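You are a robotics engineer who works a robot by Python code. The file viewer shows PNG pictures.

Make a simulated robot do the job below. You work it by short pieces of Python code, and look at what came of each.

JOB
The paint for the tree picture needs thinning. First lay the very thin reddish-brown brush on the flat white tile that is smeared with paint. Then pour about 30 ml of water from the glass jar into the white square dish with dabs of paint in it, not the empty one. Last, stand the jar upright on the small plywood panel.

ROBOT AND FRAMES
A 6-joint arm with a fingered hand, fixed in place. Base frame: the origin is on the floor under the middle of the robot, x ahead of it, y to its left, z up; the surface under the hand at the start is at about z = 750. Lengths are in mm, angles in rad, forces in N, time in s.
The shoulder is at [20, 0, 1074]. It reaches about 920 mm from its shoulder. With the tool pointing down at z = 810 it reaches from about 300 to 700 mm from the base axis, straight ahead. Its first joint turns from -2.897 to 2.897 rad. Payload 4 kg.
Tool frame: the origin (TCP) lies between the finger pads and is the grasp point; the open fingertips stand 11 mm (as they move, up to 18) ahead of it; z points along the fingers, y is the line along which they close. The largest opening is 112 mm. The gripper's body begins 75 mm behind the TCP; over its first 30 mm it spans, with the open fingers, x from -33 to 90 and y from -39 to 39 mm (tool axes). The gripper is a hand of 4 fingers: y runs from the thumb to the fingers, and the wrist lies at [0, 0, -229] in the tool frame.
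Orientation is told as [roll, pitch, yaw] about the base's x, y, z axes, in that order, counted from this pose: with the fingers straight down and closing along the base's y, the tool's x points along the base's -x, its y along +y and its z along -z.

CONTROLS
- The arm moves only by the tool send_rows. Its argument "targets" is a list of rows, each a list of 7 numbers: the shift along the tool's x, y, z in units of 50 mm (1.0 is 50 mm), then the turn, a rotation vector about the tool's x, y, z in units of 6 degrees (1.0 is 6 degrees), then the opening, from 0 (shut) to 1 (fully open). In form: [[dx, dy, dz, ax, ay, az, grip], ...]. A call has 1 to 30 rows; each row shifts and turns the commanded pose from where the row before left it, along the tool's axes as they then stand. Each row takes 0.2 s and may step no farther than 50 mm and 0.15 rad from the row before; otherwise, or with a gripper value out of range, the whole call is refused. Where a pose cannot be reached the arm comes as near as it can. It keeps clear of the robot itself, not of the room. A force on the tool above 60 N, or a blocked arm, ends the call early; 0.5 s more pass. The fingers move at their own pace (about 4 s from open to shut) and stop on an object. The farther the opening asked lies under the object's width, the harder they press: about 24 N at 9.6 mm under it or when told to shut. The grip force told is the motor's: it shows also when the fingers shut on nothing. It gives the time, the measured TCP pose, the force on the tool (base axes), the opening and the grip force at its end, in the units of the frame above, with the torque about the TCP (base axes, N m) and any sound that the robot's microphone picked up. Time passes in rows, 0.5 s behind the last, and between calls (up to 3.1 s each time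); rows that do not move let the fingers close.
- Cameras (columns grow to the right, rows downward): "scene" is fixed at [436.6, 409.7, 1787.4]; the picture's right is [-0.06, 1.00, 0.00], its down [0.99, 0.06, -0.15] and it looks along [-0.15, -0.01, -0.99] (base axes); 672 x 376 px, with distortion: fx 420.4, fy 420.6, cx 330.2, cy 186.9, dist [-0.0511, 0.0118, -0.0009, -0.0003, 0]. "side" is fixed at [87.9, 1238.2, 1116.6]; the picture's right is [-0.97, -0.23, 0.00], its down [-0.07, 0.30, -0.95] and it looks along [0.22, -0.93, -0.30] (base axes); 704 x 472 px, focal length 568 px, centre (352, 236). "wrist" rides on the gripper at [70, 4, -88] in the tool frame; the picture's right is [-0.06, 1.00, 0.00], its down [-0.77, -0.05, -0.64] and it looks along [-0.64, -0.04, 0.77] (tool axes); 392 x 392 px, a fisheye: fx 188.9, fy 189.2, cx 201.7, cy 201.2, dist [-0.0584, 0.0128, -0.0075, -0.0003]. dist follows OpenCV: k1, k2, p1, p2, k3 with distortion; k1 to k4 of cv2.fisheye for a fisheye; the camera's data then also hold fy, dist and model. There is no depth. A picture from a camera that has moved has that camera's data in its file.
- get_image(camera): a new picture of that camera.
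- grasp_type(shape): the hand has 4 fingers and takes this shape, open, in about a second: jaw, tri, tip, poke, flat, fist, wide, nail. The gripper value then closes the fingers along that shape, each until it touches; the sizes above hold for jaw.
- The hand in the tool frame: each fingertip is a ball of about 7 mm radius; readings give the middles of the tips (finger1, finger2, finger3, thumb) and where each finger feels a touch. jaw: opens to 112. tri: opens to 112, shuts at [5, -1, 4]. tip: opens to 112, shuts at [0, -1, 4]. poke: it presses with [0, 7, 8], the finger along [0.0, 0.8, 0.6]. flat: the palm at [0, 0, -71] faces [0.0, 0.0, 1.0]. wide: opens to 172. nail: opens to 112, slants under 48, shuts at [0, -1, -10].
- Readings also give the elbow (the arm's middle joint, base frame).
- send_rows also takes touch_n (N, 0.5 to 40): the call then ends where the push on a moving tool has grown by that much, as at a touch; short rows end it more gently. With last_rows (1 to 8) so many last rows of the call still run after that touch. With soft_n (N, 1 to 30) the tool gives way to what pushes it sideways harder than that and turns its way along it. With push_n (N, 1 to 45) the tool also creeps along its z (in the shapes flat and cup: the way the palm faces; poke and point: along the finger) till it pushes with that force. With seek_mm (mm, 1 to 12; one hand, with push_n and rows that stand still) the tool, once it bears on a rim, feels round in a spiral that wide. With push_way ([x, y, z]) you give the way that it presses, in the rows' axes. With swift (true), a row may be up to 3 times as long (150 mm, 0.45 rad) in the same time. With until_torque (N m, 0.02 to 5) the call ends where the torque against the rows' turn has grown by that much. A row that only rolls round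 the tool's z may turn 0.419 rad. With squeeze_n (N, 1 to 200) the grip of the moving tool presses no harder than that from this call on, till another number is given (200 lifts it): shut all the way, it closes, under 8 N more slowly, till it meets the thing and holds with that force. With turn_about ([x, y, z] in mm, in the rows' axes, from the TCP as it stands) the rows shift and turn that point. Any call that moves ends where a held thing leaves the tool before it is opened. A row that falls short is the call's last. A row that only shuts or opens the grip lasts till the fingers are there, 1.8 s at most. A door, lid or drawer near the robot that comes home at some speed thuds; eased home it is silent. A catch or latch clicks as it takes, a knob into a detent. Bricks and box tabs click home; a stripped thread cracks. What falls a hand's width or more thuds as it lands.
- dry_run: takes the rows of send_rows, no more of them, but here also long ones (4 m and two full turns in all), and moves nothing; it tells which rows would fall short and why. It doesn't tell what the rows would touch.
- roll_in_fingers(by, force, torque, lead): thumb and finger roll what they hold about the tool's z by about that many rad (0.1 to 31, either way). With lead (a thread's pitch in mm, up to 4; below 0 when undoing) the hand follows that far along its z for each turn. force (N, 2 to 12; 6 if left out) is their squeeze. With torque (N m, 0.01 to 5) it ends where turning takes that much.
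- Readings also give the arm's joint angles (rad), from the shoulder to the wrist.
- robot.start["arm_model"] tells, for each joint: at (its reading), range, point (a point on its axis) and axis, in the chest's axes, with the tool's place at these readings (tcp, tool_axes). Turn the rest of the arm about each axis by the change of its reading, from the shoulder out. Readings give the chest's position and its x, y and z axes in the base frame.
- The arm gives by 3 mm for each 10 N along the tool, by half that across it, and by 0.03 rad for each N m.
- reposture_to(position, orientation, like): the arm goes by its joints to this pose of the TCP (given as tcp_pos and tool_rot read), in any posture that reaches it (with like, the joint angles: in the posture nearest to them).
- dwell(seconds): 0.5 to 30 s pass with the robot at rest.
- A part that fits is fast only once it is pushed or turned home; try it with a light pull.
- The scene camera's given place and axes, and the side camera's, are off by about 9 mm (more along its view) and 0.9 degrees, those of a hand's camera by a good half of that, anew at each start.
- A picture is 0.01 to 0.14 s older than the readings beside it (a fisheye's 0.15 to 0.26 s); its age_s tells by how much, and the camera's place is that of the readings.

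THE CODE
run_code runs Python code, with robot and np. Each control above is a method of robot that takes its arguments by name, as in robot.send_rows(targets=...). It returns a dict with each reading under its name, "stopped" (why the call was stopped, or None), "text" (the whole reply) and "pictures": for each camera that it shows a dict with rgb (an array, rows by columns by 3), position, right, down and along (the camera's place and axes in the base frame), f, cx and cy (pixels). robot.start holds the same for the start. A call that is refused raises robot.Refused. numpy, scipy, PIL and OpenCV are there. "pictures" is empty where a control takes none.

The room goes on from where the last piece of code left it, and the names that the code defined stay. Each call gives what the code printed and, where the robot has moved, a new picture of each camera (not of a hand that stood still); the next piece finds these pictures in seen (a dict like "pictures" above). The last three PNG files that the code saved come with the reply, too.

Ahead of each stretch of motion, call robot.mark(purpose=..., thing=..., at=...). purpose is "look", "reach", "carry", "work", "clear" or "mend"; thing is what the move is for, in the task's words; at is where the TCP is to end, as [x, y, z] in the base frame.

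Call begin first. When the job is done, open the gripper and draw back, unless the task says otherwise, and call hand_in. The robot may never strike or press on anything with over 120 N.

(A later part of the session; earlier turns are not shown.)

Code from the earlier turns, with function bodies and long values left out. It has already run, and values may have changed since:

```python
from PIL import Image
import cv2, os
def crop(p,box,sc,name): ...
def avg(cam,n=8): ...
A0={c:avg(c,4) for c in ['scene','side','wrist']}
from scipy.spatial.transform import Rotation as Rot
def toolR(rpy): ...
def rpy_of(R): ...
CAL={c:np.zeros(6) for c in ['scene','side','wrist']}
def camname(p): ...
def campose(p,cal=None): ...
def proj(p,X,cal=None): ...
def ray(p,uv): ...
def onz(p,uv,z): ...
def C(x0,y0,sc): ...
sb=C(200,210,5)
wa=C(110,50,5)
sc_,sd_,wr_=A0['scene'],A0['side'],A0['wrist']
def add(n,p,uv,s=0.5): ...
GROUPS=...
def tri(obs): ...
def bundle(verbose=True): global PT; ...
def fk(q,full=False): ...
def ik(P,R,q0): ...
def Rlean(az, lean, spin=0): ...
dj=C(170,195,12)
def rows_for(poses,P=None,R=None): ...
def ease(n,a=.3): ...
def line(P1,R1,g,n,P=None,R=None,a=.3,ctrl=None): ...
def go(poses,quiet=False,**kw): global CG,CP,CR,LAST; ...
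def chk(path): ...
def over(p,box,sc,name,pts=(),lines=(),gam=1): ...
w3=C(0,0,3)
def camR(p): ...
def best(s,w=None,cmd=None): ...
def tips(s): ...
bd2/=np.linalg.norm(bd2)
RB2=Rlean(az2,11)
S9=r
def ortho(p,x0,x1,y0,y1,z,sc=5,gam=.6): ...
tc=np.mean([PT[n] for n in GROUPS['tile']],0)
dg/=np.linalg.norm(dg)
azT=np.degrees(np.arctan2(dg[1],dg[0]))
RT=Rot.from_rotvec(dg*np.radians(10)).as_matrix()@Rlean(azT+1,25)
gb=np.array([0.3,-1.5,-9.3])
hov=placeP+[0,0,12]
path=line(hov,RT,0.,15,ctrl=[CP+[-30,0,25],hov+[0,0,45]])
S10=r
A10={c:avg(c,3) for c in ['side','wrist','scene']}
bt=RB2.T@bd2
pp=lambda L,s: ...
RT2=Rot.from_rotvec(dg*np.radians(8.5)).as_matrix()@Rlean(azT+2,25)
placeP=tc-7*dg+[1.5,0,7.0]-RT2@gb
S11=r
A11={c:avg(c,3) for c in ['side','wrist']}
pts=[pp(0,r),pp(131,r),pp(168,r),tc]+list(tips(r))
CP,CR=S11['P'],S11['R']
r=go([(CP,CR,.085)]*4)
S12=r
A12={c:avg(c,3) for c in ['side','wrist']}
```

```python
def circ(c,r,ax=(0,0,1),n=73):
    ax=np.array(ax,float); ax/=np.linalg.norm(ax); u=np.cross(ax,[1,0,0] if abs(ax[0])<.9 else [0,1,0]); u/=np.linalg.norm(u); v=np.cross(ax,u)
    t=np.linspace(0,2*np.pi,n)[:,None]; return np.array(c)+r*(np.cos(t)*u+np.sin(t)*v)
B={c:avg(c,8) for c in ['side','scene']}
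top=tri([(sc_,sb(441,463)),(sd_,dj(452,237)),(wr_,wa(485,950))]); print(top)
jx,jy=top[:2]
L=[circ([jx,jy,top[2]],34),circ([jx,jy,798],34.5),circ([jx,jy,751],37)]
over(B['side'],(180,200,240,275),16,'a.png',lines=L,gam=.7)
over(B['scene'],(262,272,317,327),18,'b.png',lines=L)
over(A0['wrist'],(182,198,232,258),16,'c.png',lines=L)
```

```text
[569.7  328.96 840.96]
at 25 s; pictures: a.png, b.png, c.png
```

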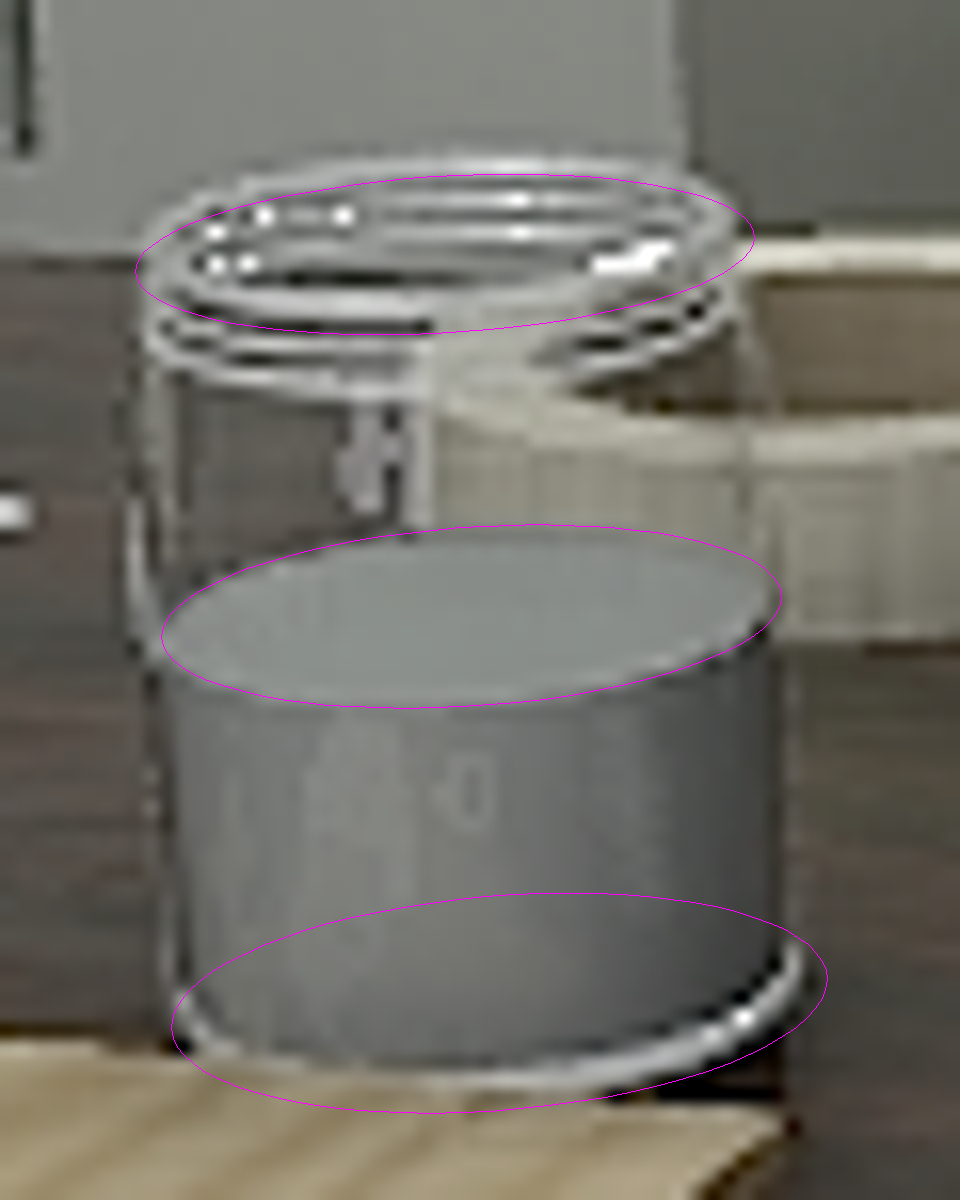

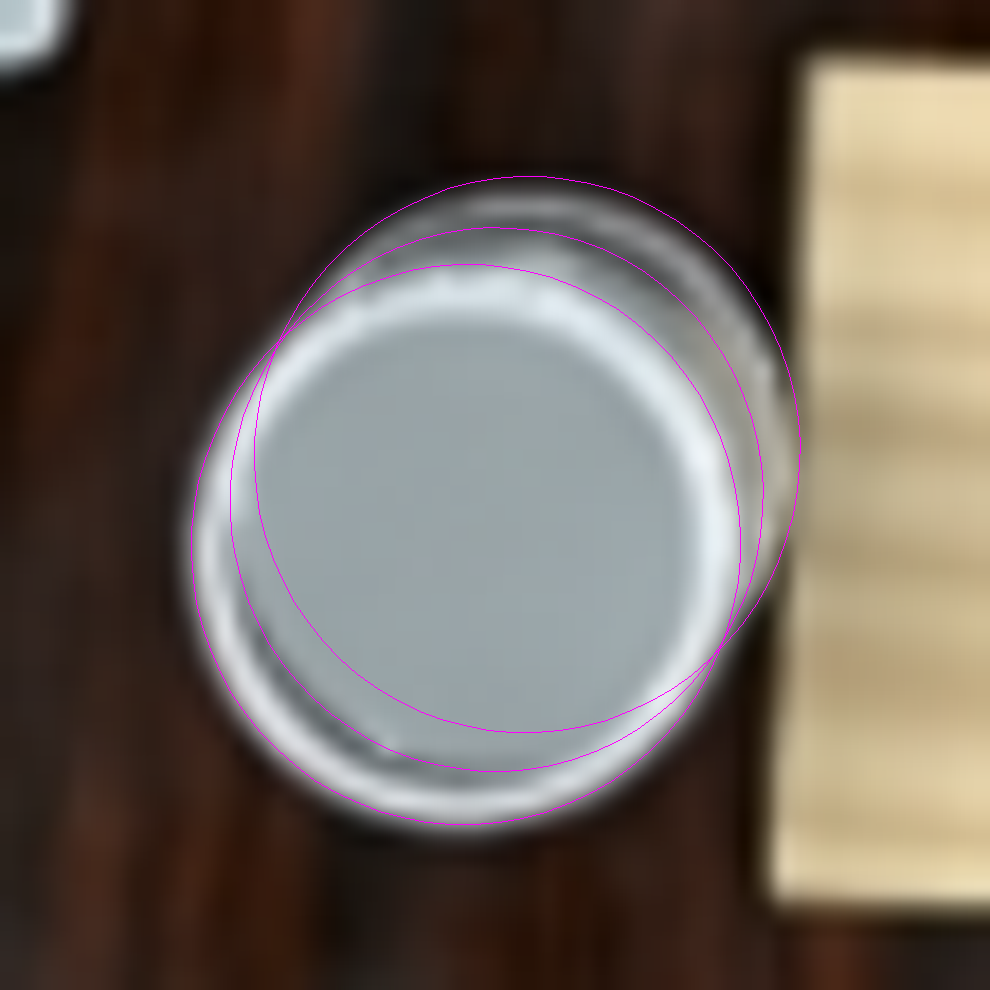

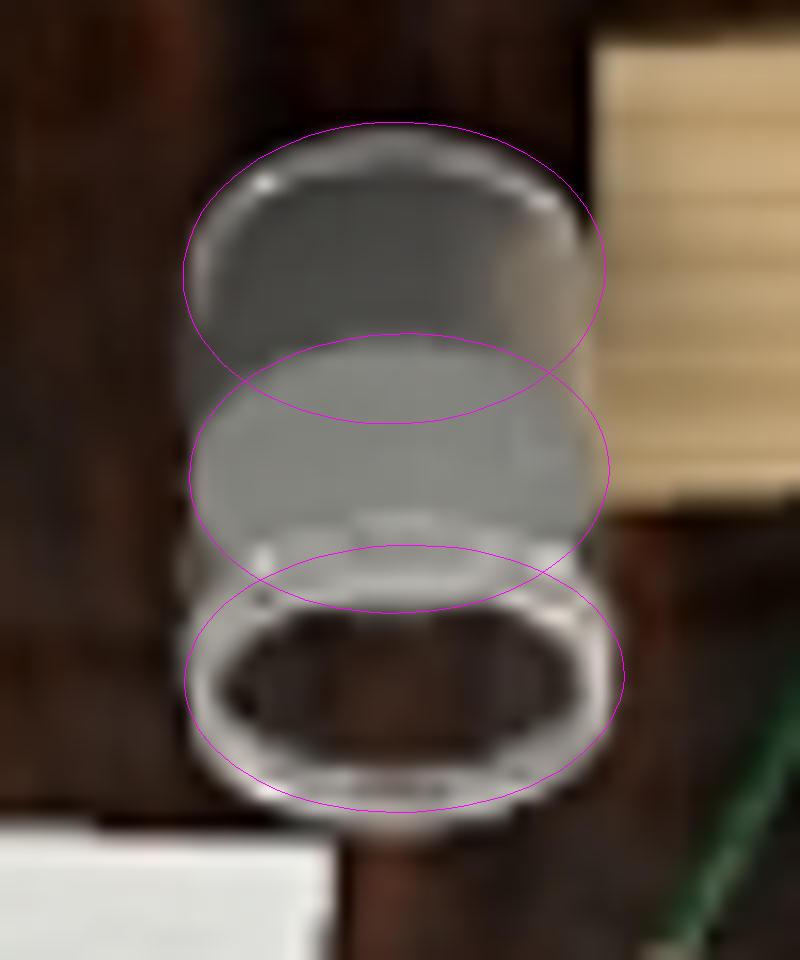

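```python
JC=np.array([570.5,328.,750.6]); AL=55; azJ=31
RJ=Rlean(azJ,AL,180)
GJ=JC+[0,0,47]-RJ@np.array([0,0,4.])
preJ=GJ-RJ[:,2]*95
print(GJ,preJ)
up=CP+[0,-5,45]
res=Rot.from_matrix(Rlean(azT,25,0).T@CR).as_rotvec()
def bez(pts,s):
    pts=[np.array(p,float) for p in pts]
    while len(pts)>1: pts=[(1-s)*u+s*v for u,v in zip(pts[:-1],pts[1:])]
    return pts[0]
p1=line(up,CR,.1,5)
p2=[]
for s in ease(30,.2):
    R=Rlean(azT+(azJ-azT)*s,25+(AL-25)*s*s,180*s)@Rot.from_rotvec(res*(1-s)).as_matrix()
    p2.append((bez([up,up+[40,-40,130],preJ+[-110,90,90],preJ],s),R,1.))
print(chk(p1+p2))
q=S12['joint angles']
HB=np.array([[x,y,z] for x in(-33,33) for y in(-72,93) for z in(11,-75)]+[[x,y,z] for x in(-50,90) for y in(-39,39) for z in(-75,-120)])
for p,R,g in (p1+p2)[::3]+[p2[-1],(GJ,RJ,1)]:
    q,e=ik(p,R,q); print(p,q,round(e,2),(p+HB@R.T)[:,2].min().round())
print(robot.dry_run(targets=rows_for([p1[-1]]+p2[1::2]+[(GJ,RJ,1.)]))['text'])
DC=np.array([364,533,779.])
for th in [0,30,53,62]:
    R=Rlean(57,AL-th,180); u=np.array([np.cos(np.radians(57)),np.sin(np.radians(57)),0])
    lip=DC-18*u+[0,0,40+70*max(0,1-th/53)]; print(th,ik(lip-R@np.array([56,0,5]),R,q))
```

```text
[567.69 326.31 799.89] [500.99 286.23 854.38]
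(35, np.float64(25.315278905100808), np.float64(0.17406554631375076))
[178.62 665.54 760.34] [-1.19  1.25  0.    1.15 -0.36  0.38 -1.86] 0.0 726.0
[178.62 661.45 797.16] [-1.18  1.17  0.    1.21 -0.37  0.41 -1.86] 0.0 763.0
[180.36 659.21 806.6 ] [-1.18  1.14  0.    1.24 -0.36  0.39 -1.8 ] 0.0 771.0
[191.9  646.19 832.47] [-1.17  1.05  0.    1.38 -0.32  0.29 -1.54] 0.0 792.0
[219.1  612.59 867.41] [-1.14  0.91  0.    1.6  -0.24  0.13 -1.11] 0.0 819.0
[255.53 566.06 892.8 ] [-1.1   0.79  0.    1.8  -0.15 -0.02 -0.67] 0.0 840.0
[298.29 511.57 907.67] [-1.03  0.71  0.    1.97 -0.08 -0.16 -0.23] 0.0 855.0
[345.09 453.33 912.18] [-0.93  0.67  0.    2.1  -0.04 -0.29  0.2 ] 0.0 855.0
[393.65 395.56 906.47] [-0.8   0.67  0.    2.19 -0.02 -0.45  0.6 ] 0.0 846.0
[441.69 342.46 890.73] [-0.67  0.73  0.    2.23 -0.03 -0.64  0.99] 0.0 836.0
[482.11 302.6  868.43] [-0.57  0.84  0.    2.23 -0.03 -0.83  1.35] 0.0 826.0
[499.84 287.18 855.32] [-0.53  0.9   0.    2.22 -0.01 -0.93  1.54] 0.0 821.0
[500.99 286.23 854.38] [-0.53  0.9   0.    2.22 -0.01 -0.94  1.56] 0.0 821.0
[567.69 326.31 799.89] [-0.53  1.09  0.    1.88 -0.01 -0.79  1.56] 0.0 767.0
every row is in reach
fingertips at the last pose, as now bent (base frame): [[614.0, 269.0, 816.0], [566.0, 313.0, 805.0], [596.0, 259.0, 784.0], [551.0, 335.0, 806.0]]
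0 (array([-1.  ,  0.93,  0.  ,  2.14,  0.01, -0.89,  1.58]), np.float64(3.368002427664346e-13))
30 (array([-1.  ,  0.85,  0.  ,  1.9 ,  0.  , -0.04,  1.57]), np.float64(5.50411226370818e-13))
53 (array([-1.  ,  0.96,  0.  ,  1.53,  0.  ,  0.62,  1.57]), np.float64(5.902745317748622e-14))
62 (array([-1.  ,  1.02,  0.  ,  1.34, -0.  ,  0.9 ,  1.57]), np.float64(4.77223876761822e-12))
at 25 s; pictures: scene, wrist, side
```

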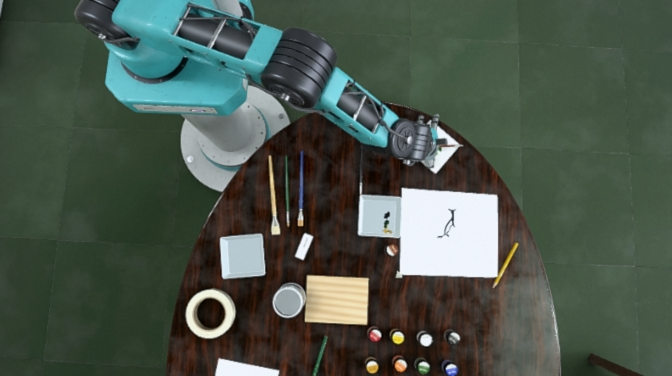

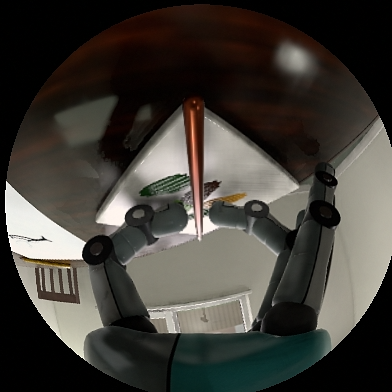

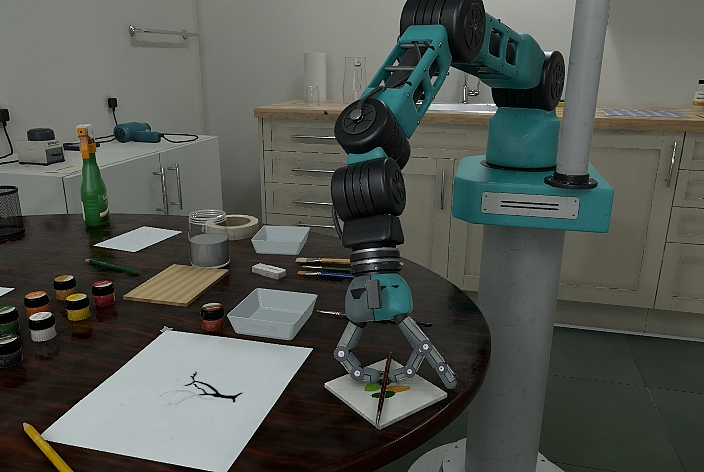

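```python
robot.mark(purpose='clear',thing='very thin reddish-brown brush',at=up.tolist())
r=go(line(up,CR,.12,5),quiet=True)
assert not r['stopped']
robot.mark(purpose='reach',thing='glass jar',at=GJ.tolist())
p2=[]
for s in ease(28,.2):
    R=Rlean(azT+(azJ-azT)*s,25+(AL-25)*s*s,180*s)@Rot.from_rotvec(res*(1-s)).as_matrix()
    p2.append((bez([up,up+[40,-40,130],preJ+[-110,90,90],preJ],s),R,1.))
r=go(p2,swift=True,squeeze_n=200)
assert not r['stopped']
r=robot.grasp_type(shape='jaw'); print(r['text']); S13=r
A13={c:avg(c,4) for c in ['side','wrist','scene']}; print(best(S13,A13['wrist'])[0])
def jarlines(c,zw=797.7): return [circ([c[0],c[1],843],32.5),circ([c[0],c[1],zw],33.8),circ([c[0],c[1],755],36)]
over(A13['wrist'],(0,0,392,392),3,'a.png',[PT[n] for n in GROUPS['pan']+['p2TL','edBR','edBL']],jarlines(JC))
over(A13['side'],(310,320,470,440),6,'b.png',gam=.7)
```

```text
clock: 32.8
tcp_pos: [499.4, 286.4, 852.5]
tool_rot: [-0.003, 0.965, -2.6]
contact_force: [0.9, -0.1, -0.5]
wrist_torque: [-0.04, 0.03, -0.01]
finger_gap: 111.7
grip_force: 0.0
shape: nail
fingertips: [[19.1, 83.1, -6.7], [0.0, 63.1, 3.1], [-19.1, 85.9, -9.7], [0.3, -64.0, 3.8]]
joint angles: [-0.531, 0.908, 0.0, 2.218, -0.019, -0.948, 1.55]
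elbow: [305.7, 169.3, 1285.9]
joints allow a turn about the tool's z of: [1.396, -4.538]
chest position: [0.4, 0.5, 1075.0]
chest axes: [[1.0, 0.0, 0.0], [0.0, 1.0, 0.0], [0.0, 0.0, 1.0]]
cmd [500.99 286.23 854.38] [0.0, 0.96, -2.601]
clock: 33.7
tcp_pos: [499.3, 286.8, 852.7]
tool_rot: [-0.002, 0.965, -2.599]
contact_force: [-0.6, -0.2, -0.1]
wrist_torque: [0.01, -0.03, 0.0]
finger_gap: 111.9
grip_force: 0.1
shape: jaw
fingertips: [[19.0, 64.1, 4.2], [0.0, 63.1, 3.1], [-19.0, 64.3, 4.8], [0.3, -64.0, 3.8]]
joint angles: [-0.532, 0.906, 0.0, 2.218, -0.017, -0.946, 1.55]
elbow: [304.7, 166.5, 1285.6]
chest position: [0.4, 0.5, 1075.0]
chest axes: [[1.0, 0.0, 0.0], [0.0, 1.0, 0.0], [0.0, 0.0, 1.0]]
[499.83 286.77 853.34]
at 34 s; pictures: scene, wrist, side, a.png, b.png
```

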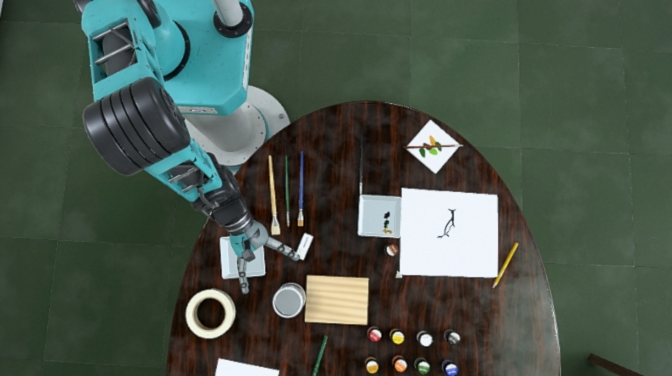

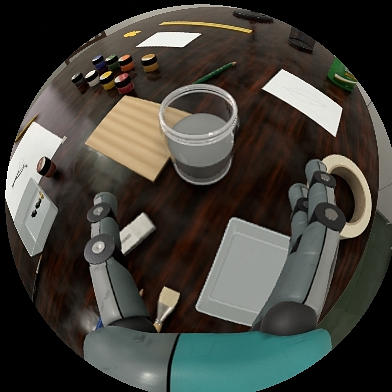

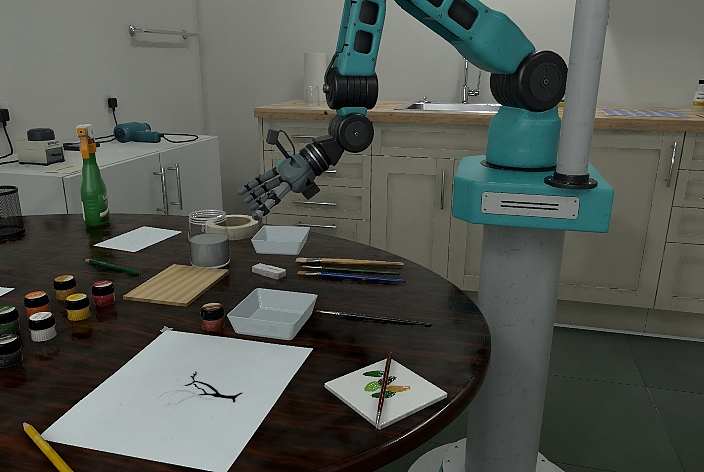

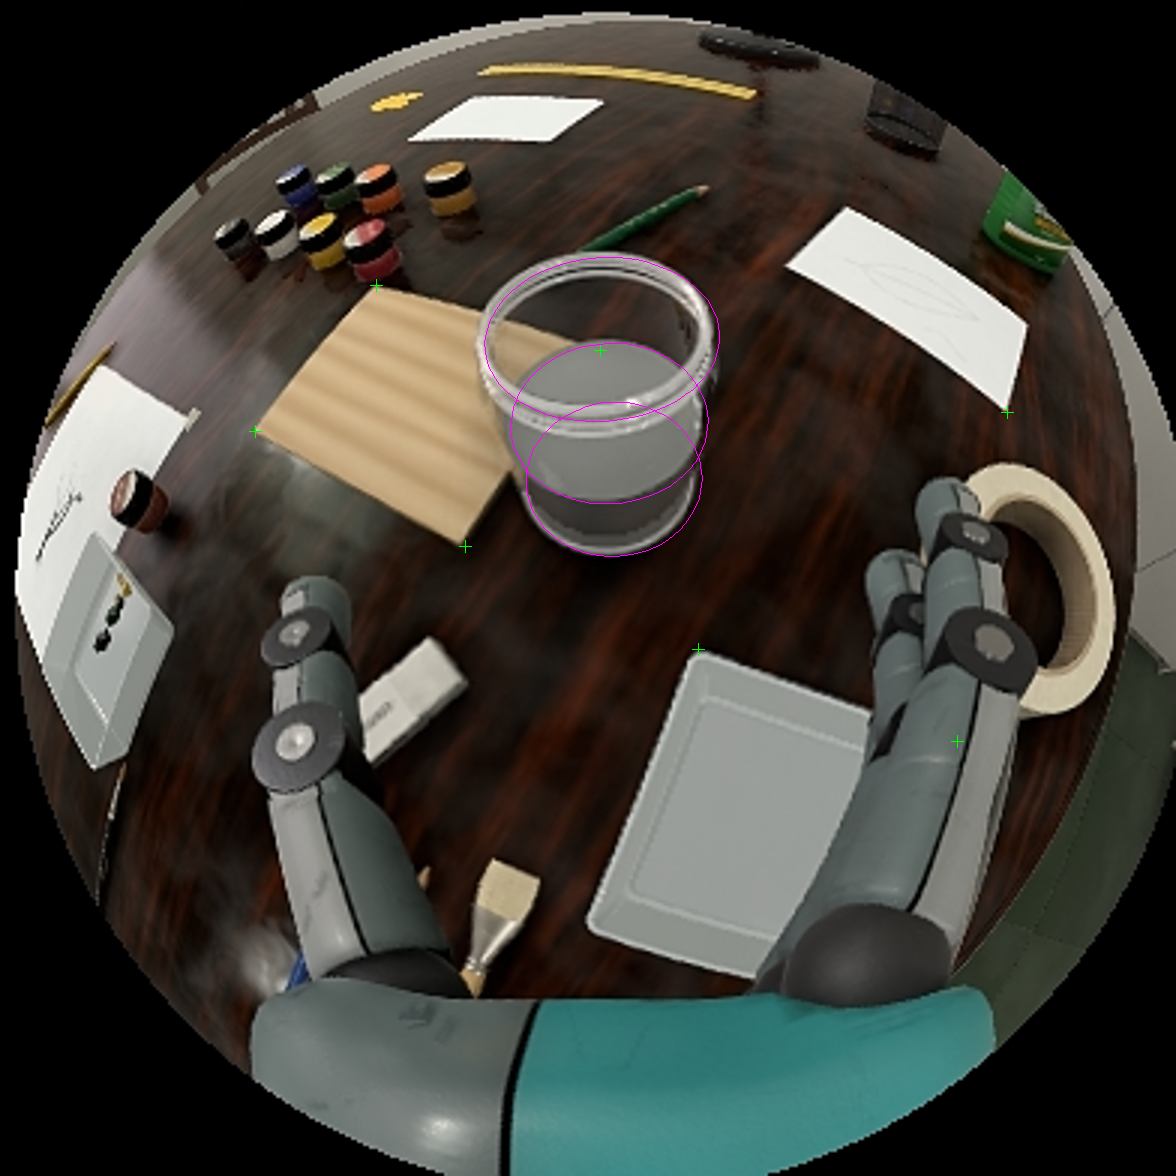

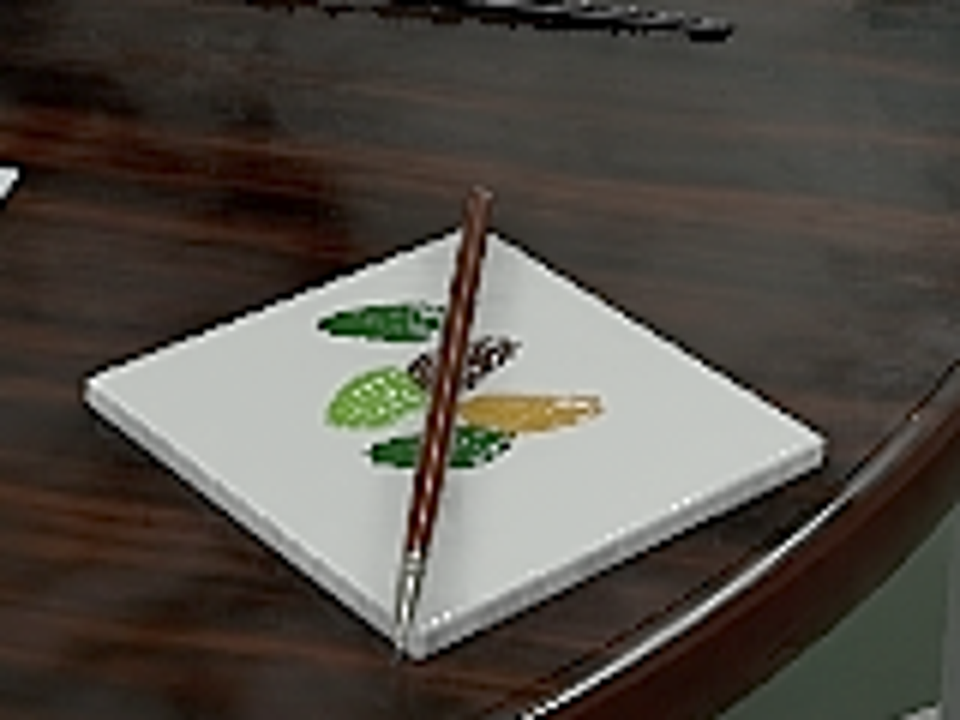

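```python
w13=A13['wrist']
for n,uv in [('panTL',(459,544)),('panTR',(254,431)),('panBR',(375,285)),('p2TL',(1006,409))]: add(n,w13,w3(*uv),.6)
add('edTR',w13,w3(582,928),1.5); add('edBR',w13,w3(694,647),1.5)
bundle(False); print(CAL)
over(w13,(150,75,250,195),10,'a.png')
over(w13,(150,75,250,195),10,'b.png',lines=jarlines(JC+[-.3,1,0]))
```

```text
{'scene': array([  0.1 ,  -0.8 , -11.8 ,  -0.01,   0.01,   0.01]), 'side': array([ 8.62, -1.4 ,  6.82,  0.  , -0.  , -0.01]), 'wrist': array([ 0.38, -3.86,  3.69, -0.  ,  0.  , -0.  ])}
at 34 s; pictures: a.png, b.png
```

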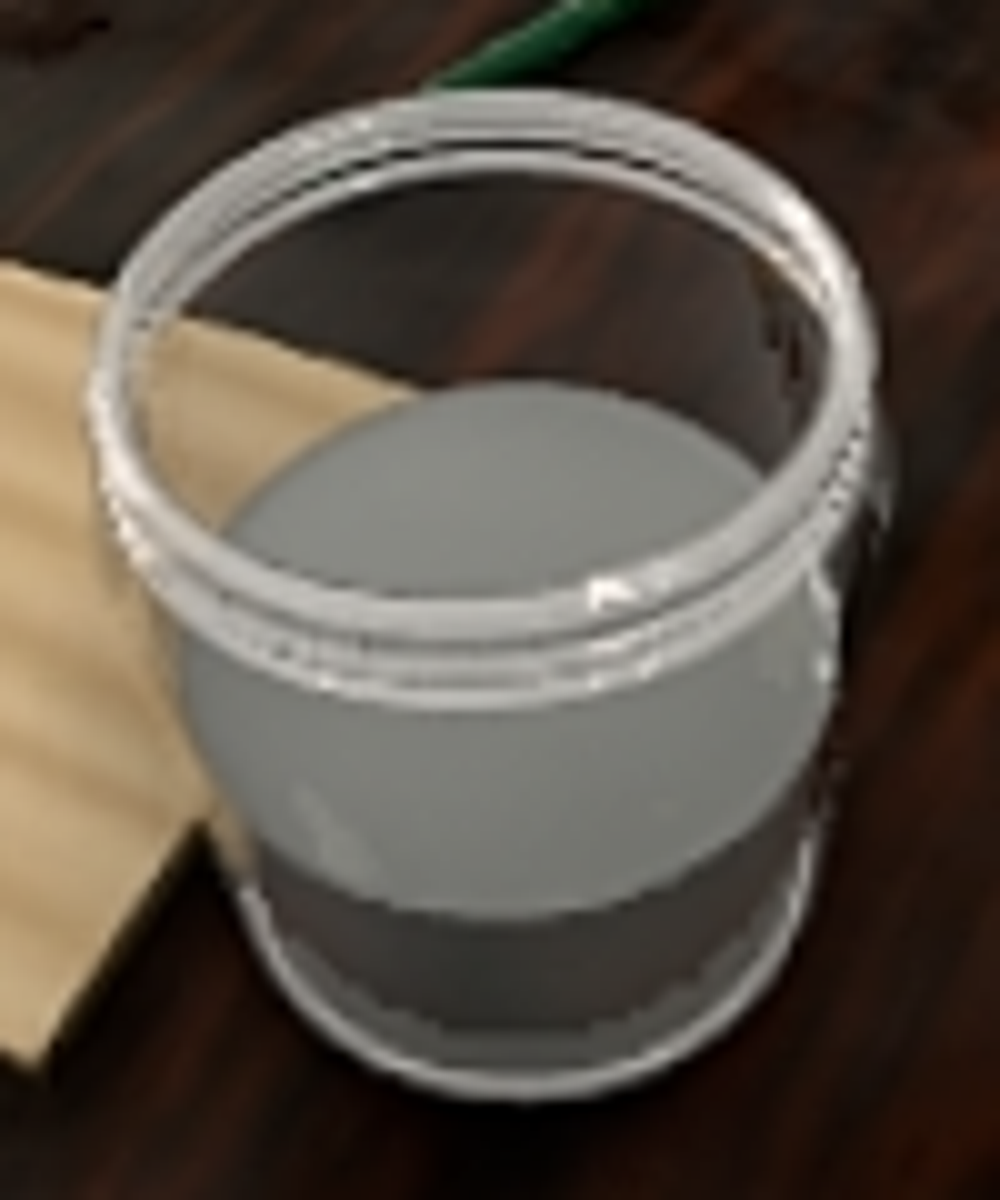

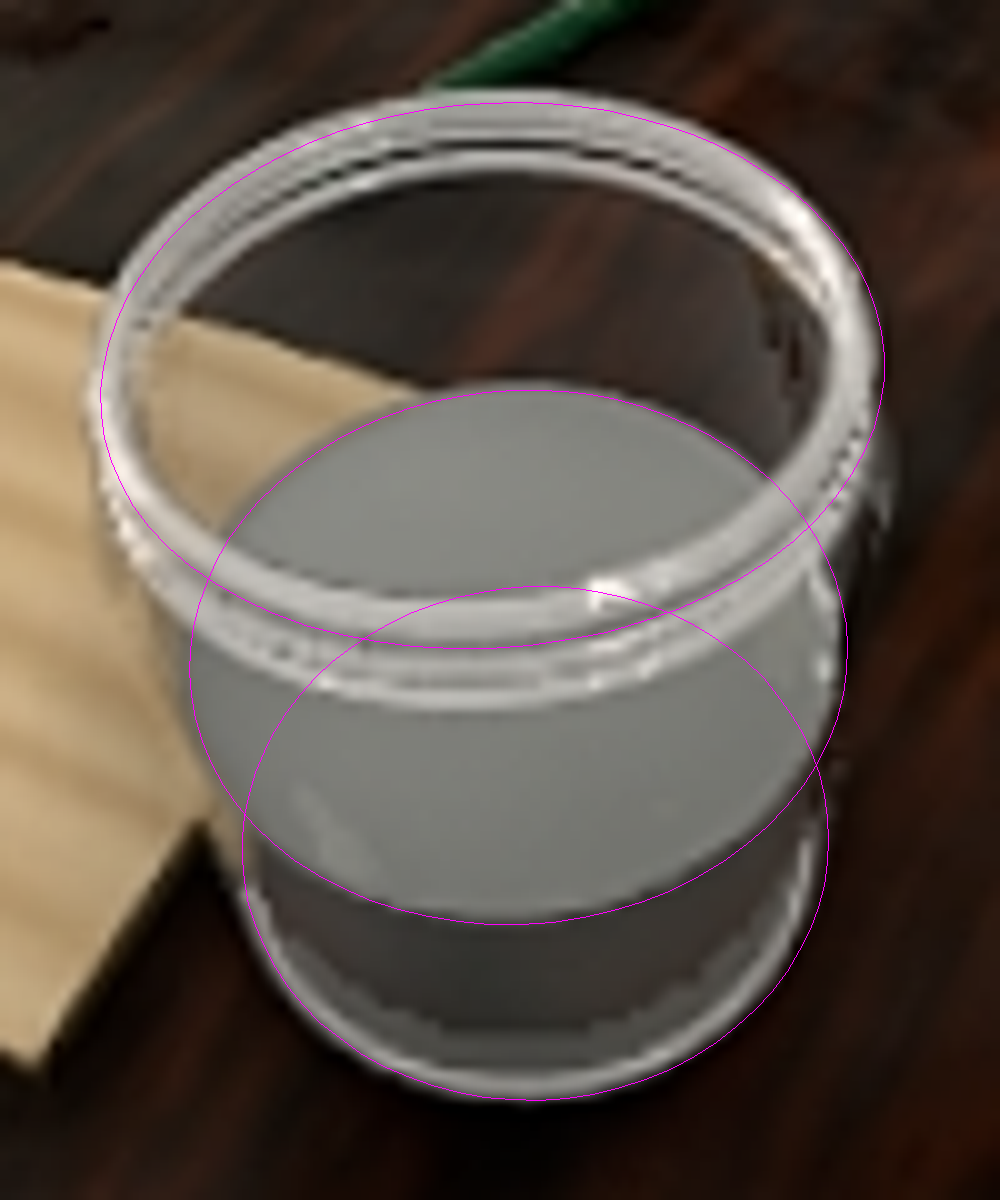

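```python
JC=np.array([570.4,329.8,750.6])
GJ=JC+[0,0,47]-RJ@np.array([0,0,3.])-np.array([-.8,.3,-.8])
r=go(line(GJ,RJ,.85,8)); S14=r
A14={c:avg(c,3) for c in ['wrist']}; print(best(S14,A14['wrist'])[0], S14['R'].T@(JC+[0,0,47]-S14['P']))
assert not r['stopped'] and 'touch' not in r
r=go([(CP,CR,0.)]*3,squeeze_n=22); S15=r
A15={c:avg(c,6) for c in ['side','wrist','scene']}; print(best(S15,A15['wrist'])[0])
over(A15['wrist'],(0,0,392,392),3,'a.png',lines=jarlines(JC))
over(A15['side'],(170,180,280,280),10,'b.png',lines=jarlines(JC),gam=.7)
```

```text
clock: 35.6
tcp_pos: [568.6, 329.7, 798.9]
tool_rot: [-0.002, 0.965, -2.599]
contact_force: [-0.2, -0.6, -0.1]
wrist_torque: [0.02, -0.02, 0.01]
finger_gap: 93.9
grip_force: 0.0
shape: jaw
fingertips: [[17.7, 53.5, 4.4], [-0.4, 55.5, 4.0], [-19.9, 53.7, 3.4], [0.2, -55.5, 2.9]]
joint angles: [-0.541, 1.093, 0.0, 1.868, -0.005, -0.782, 1.567]
elbow: [328.0, 185.6, 1219.6]
joints allow a turn about the tool's z of: [1.396, -4.538]
chest position: [0.4, 0.5, 1075.0]
chest axes: [[1.0, 0.0, 0.0], [0.0, 1.0, 0.0], [0.0, 0.0, 1.0]]
cmd [569.09 328.23 800.12] [0.0, 0.96, -2.601]
[568.5  330.51 799.33] [-0.7   1.6   2.02]
clock: 38.0
tcp_pos: [568.5, 329.5, 799.2]
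tool_rot: [-0.003, 0.962, -2.598]
contact_force: [0.2, -0.1, 0.2]
mean force: [0.15, -0.35, 0.0]
wrist_torque: [-0.07, 0.02, 0.02]
finger_gap: 63.2
grip_force: 22.2
shape: jaw
fingertips: [[19.6, 36.9, 3.7], [-0.3, 39.6, 4.7], [-19.1, 38.3, 4.0], [0.5, -41.0, 2.9]]
touch: [[18.7, 33.1, 3.3], [0.4, 34.7, 4.1], [-19.0, 33.8, 5.5], [0.8, -35.7, 2.7]]
joint angles: [-0.539, 1.091, 0.0, 1.869, -0.007, -0.78, 1.564]
elbow: [328.0, 185.6, 1219.6]
joints allow a turn about the tool's z of: [1.396, -4.538]
chest position: [0.4, 0.5, 1075.0]
chest axes: [[1.0, 0.0, 0.0], [0.0, 1.0, 0.0], [0.0, 0.0, 1.0]]
cmd [569.09 328.23 800.12] [0.0, 0.96, -2.601]
[568.48 330.1  799.72]
at 38 s; pictures: scene, wrist, side, a.png, b.png
```

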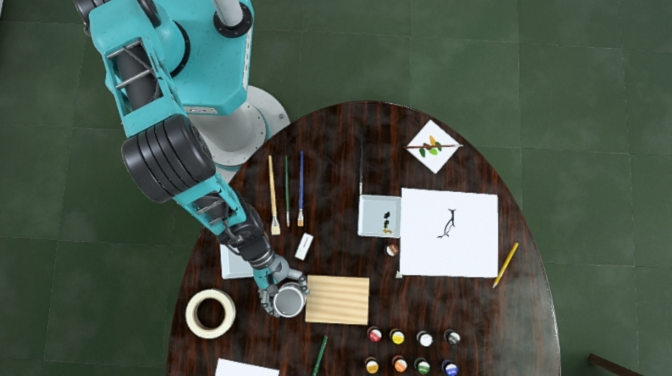

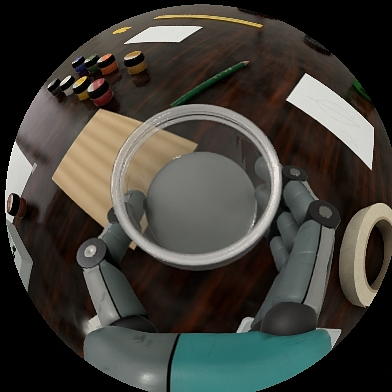

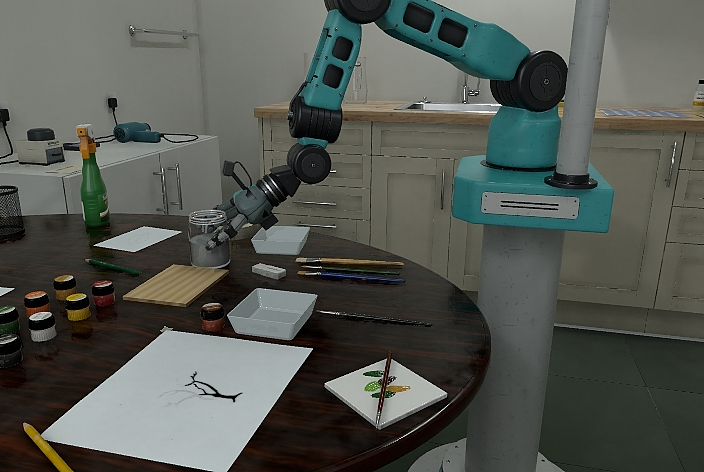

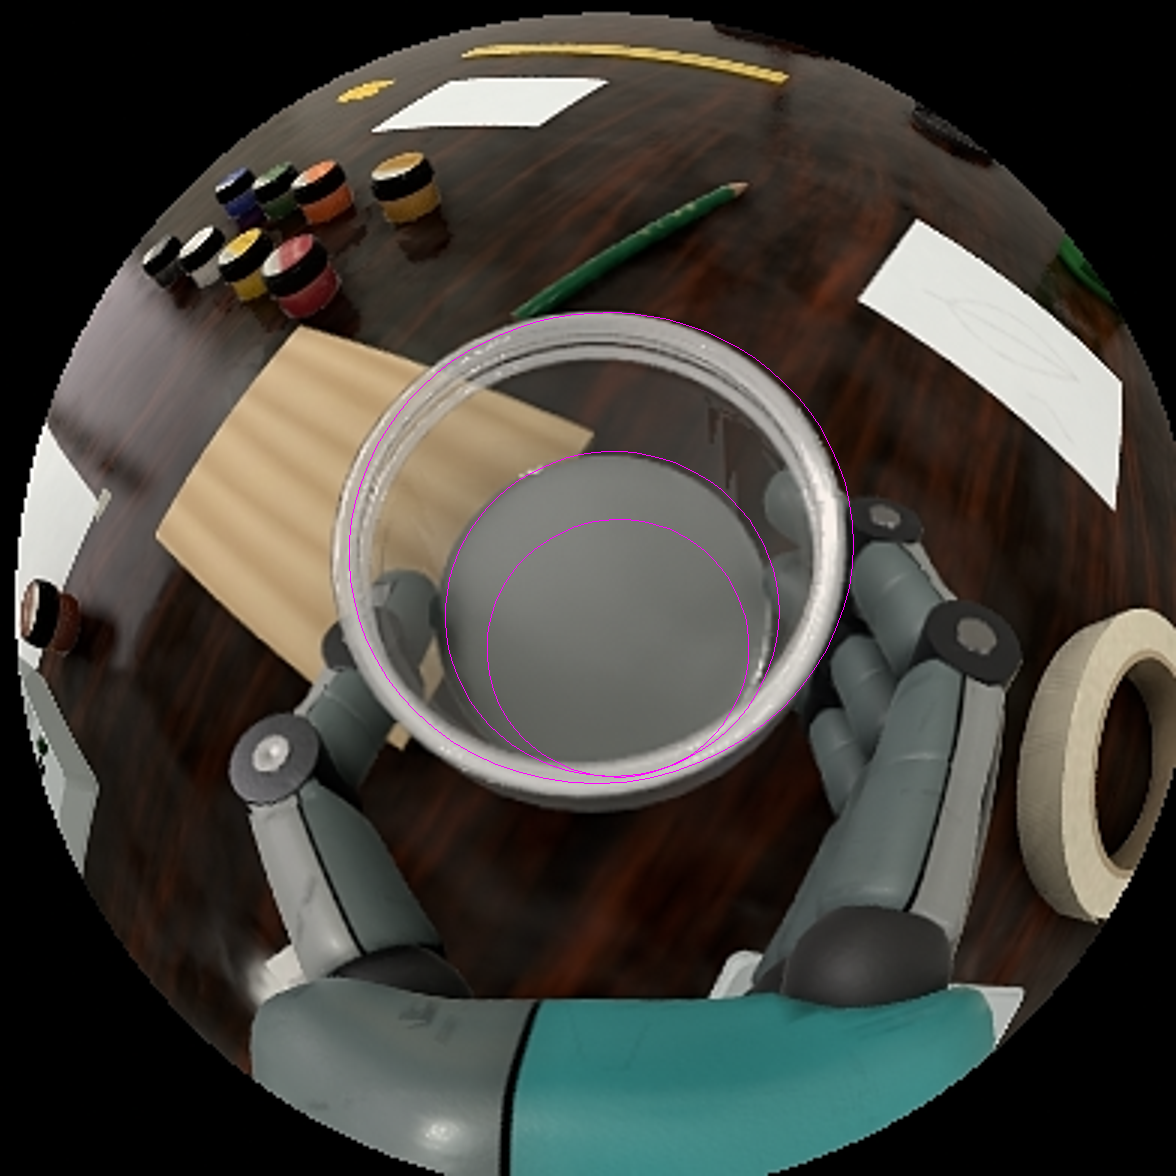

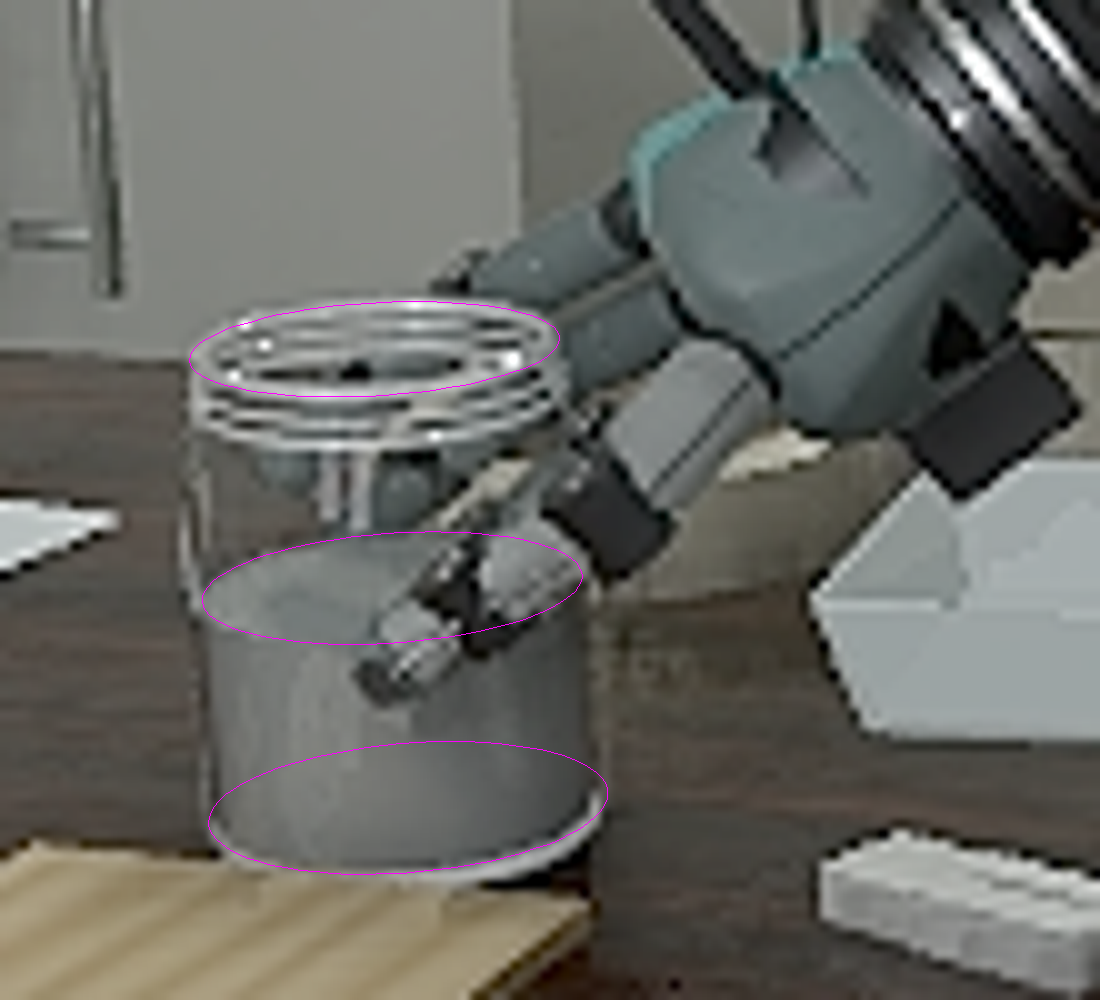

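```python
def plane(p,c,u,v,h=50,sc=10,gam=1):
    s=(np.arange(int(2*h*sc))+.5)/sc-h; U,V=np.meshgrid(s,s)
    X=np.array(c)+U[...,None]*np.array(u)+V[...,None]*np.array(v)
    uv=proj(p,X.reshape(-1,3)).reshape(U.shape+(2,))-.5
    im=cv2.remap(p['rgb'],uv[...,0].astype('f4'),uv[...,1].astype('f4'),cv2.INTER_CUBIC)
    return (255*(im/255.)**gam).astype(np.uint8)
w15=A15['wrist']
a=plane(w15,[570,330,843],[0,1,0],[1,0,0],40); b=plane(w15,[570,330,797.7],[0,1,0],[1,0,0],40)
a2=plane(w13,[570,330,843],[0,1,0],[1,0,0],40); b2=plane(w13,[570,330,797.7],[0,1,0],[1,0,0],40)
Image.fromarray(np.hstack([a,b])).save('a.png'); Image.fromarray(np.hstack([a2,b2])).save('b.png')
Image.fromarray(np.hstack([plane(A15['scene'],[364,533,779],[0,1,0],[1,0,0],80,5),plane(A15['side'],[364,533,779],[0,1,0],[1,0,0],80,5)])).save('c.png')
```

```text
at 38 s; pictures: a.png, b.png, c.png
```

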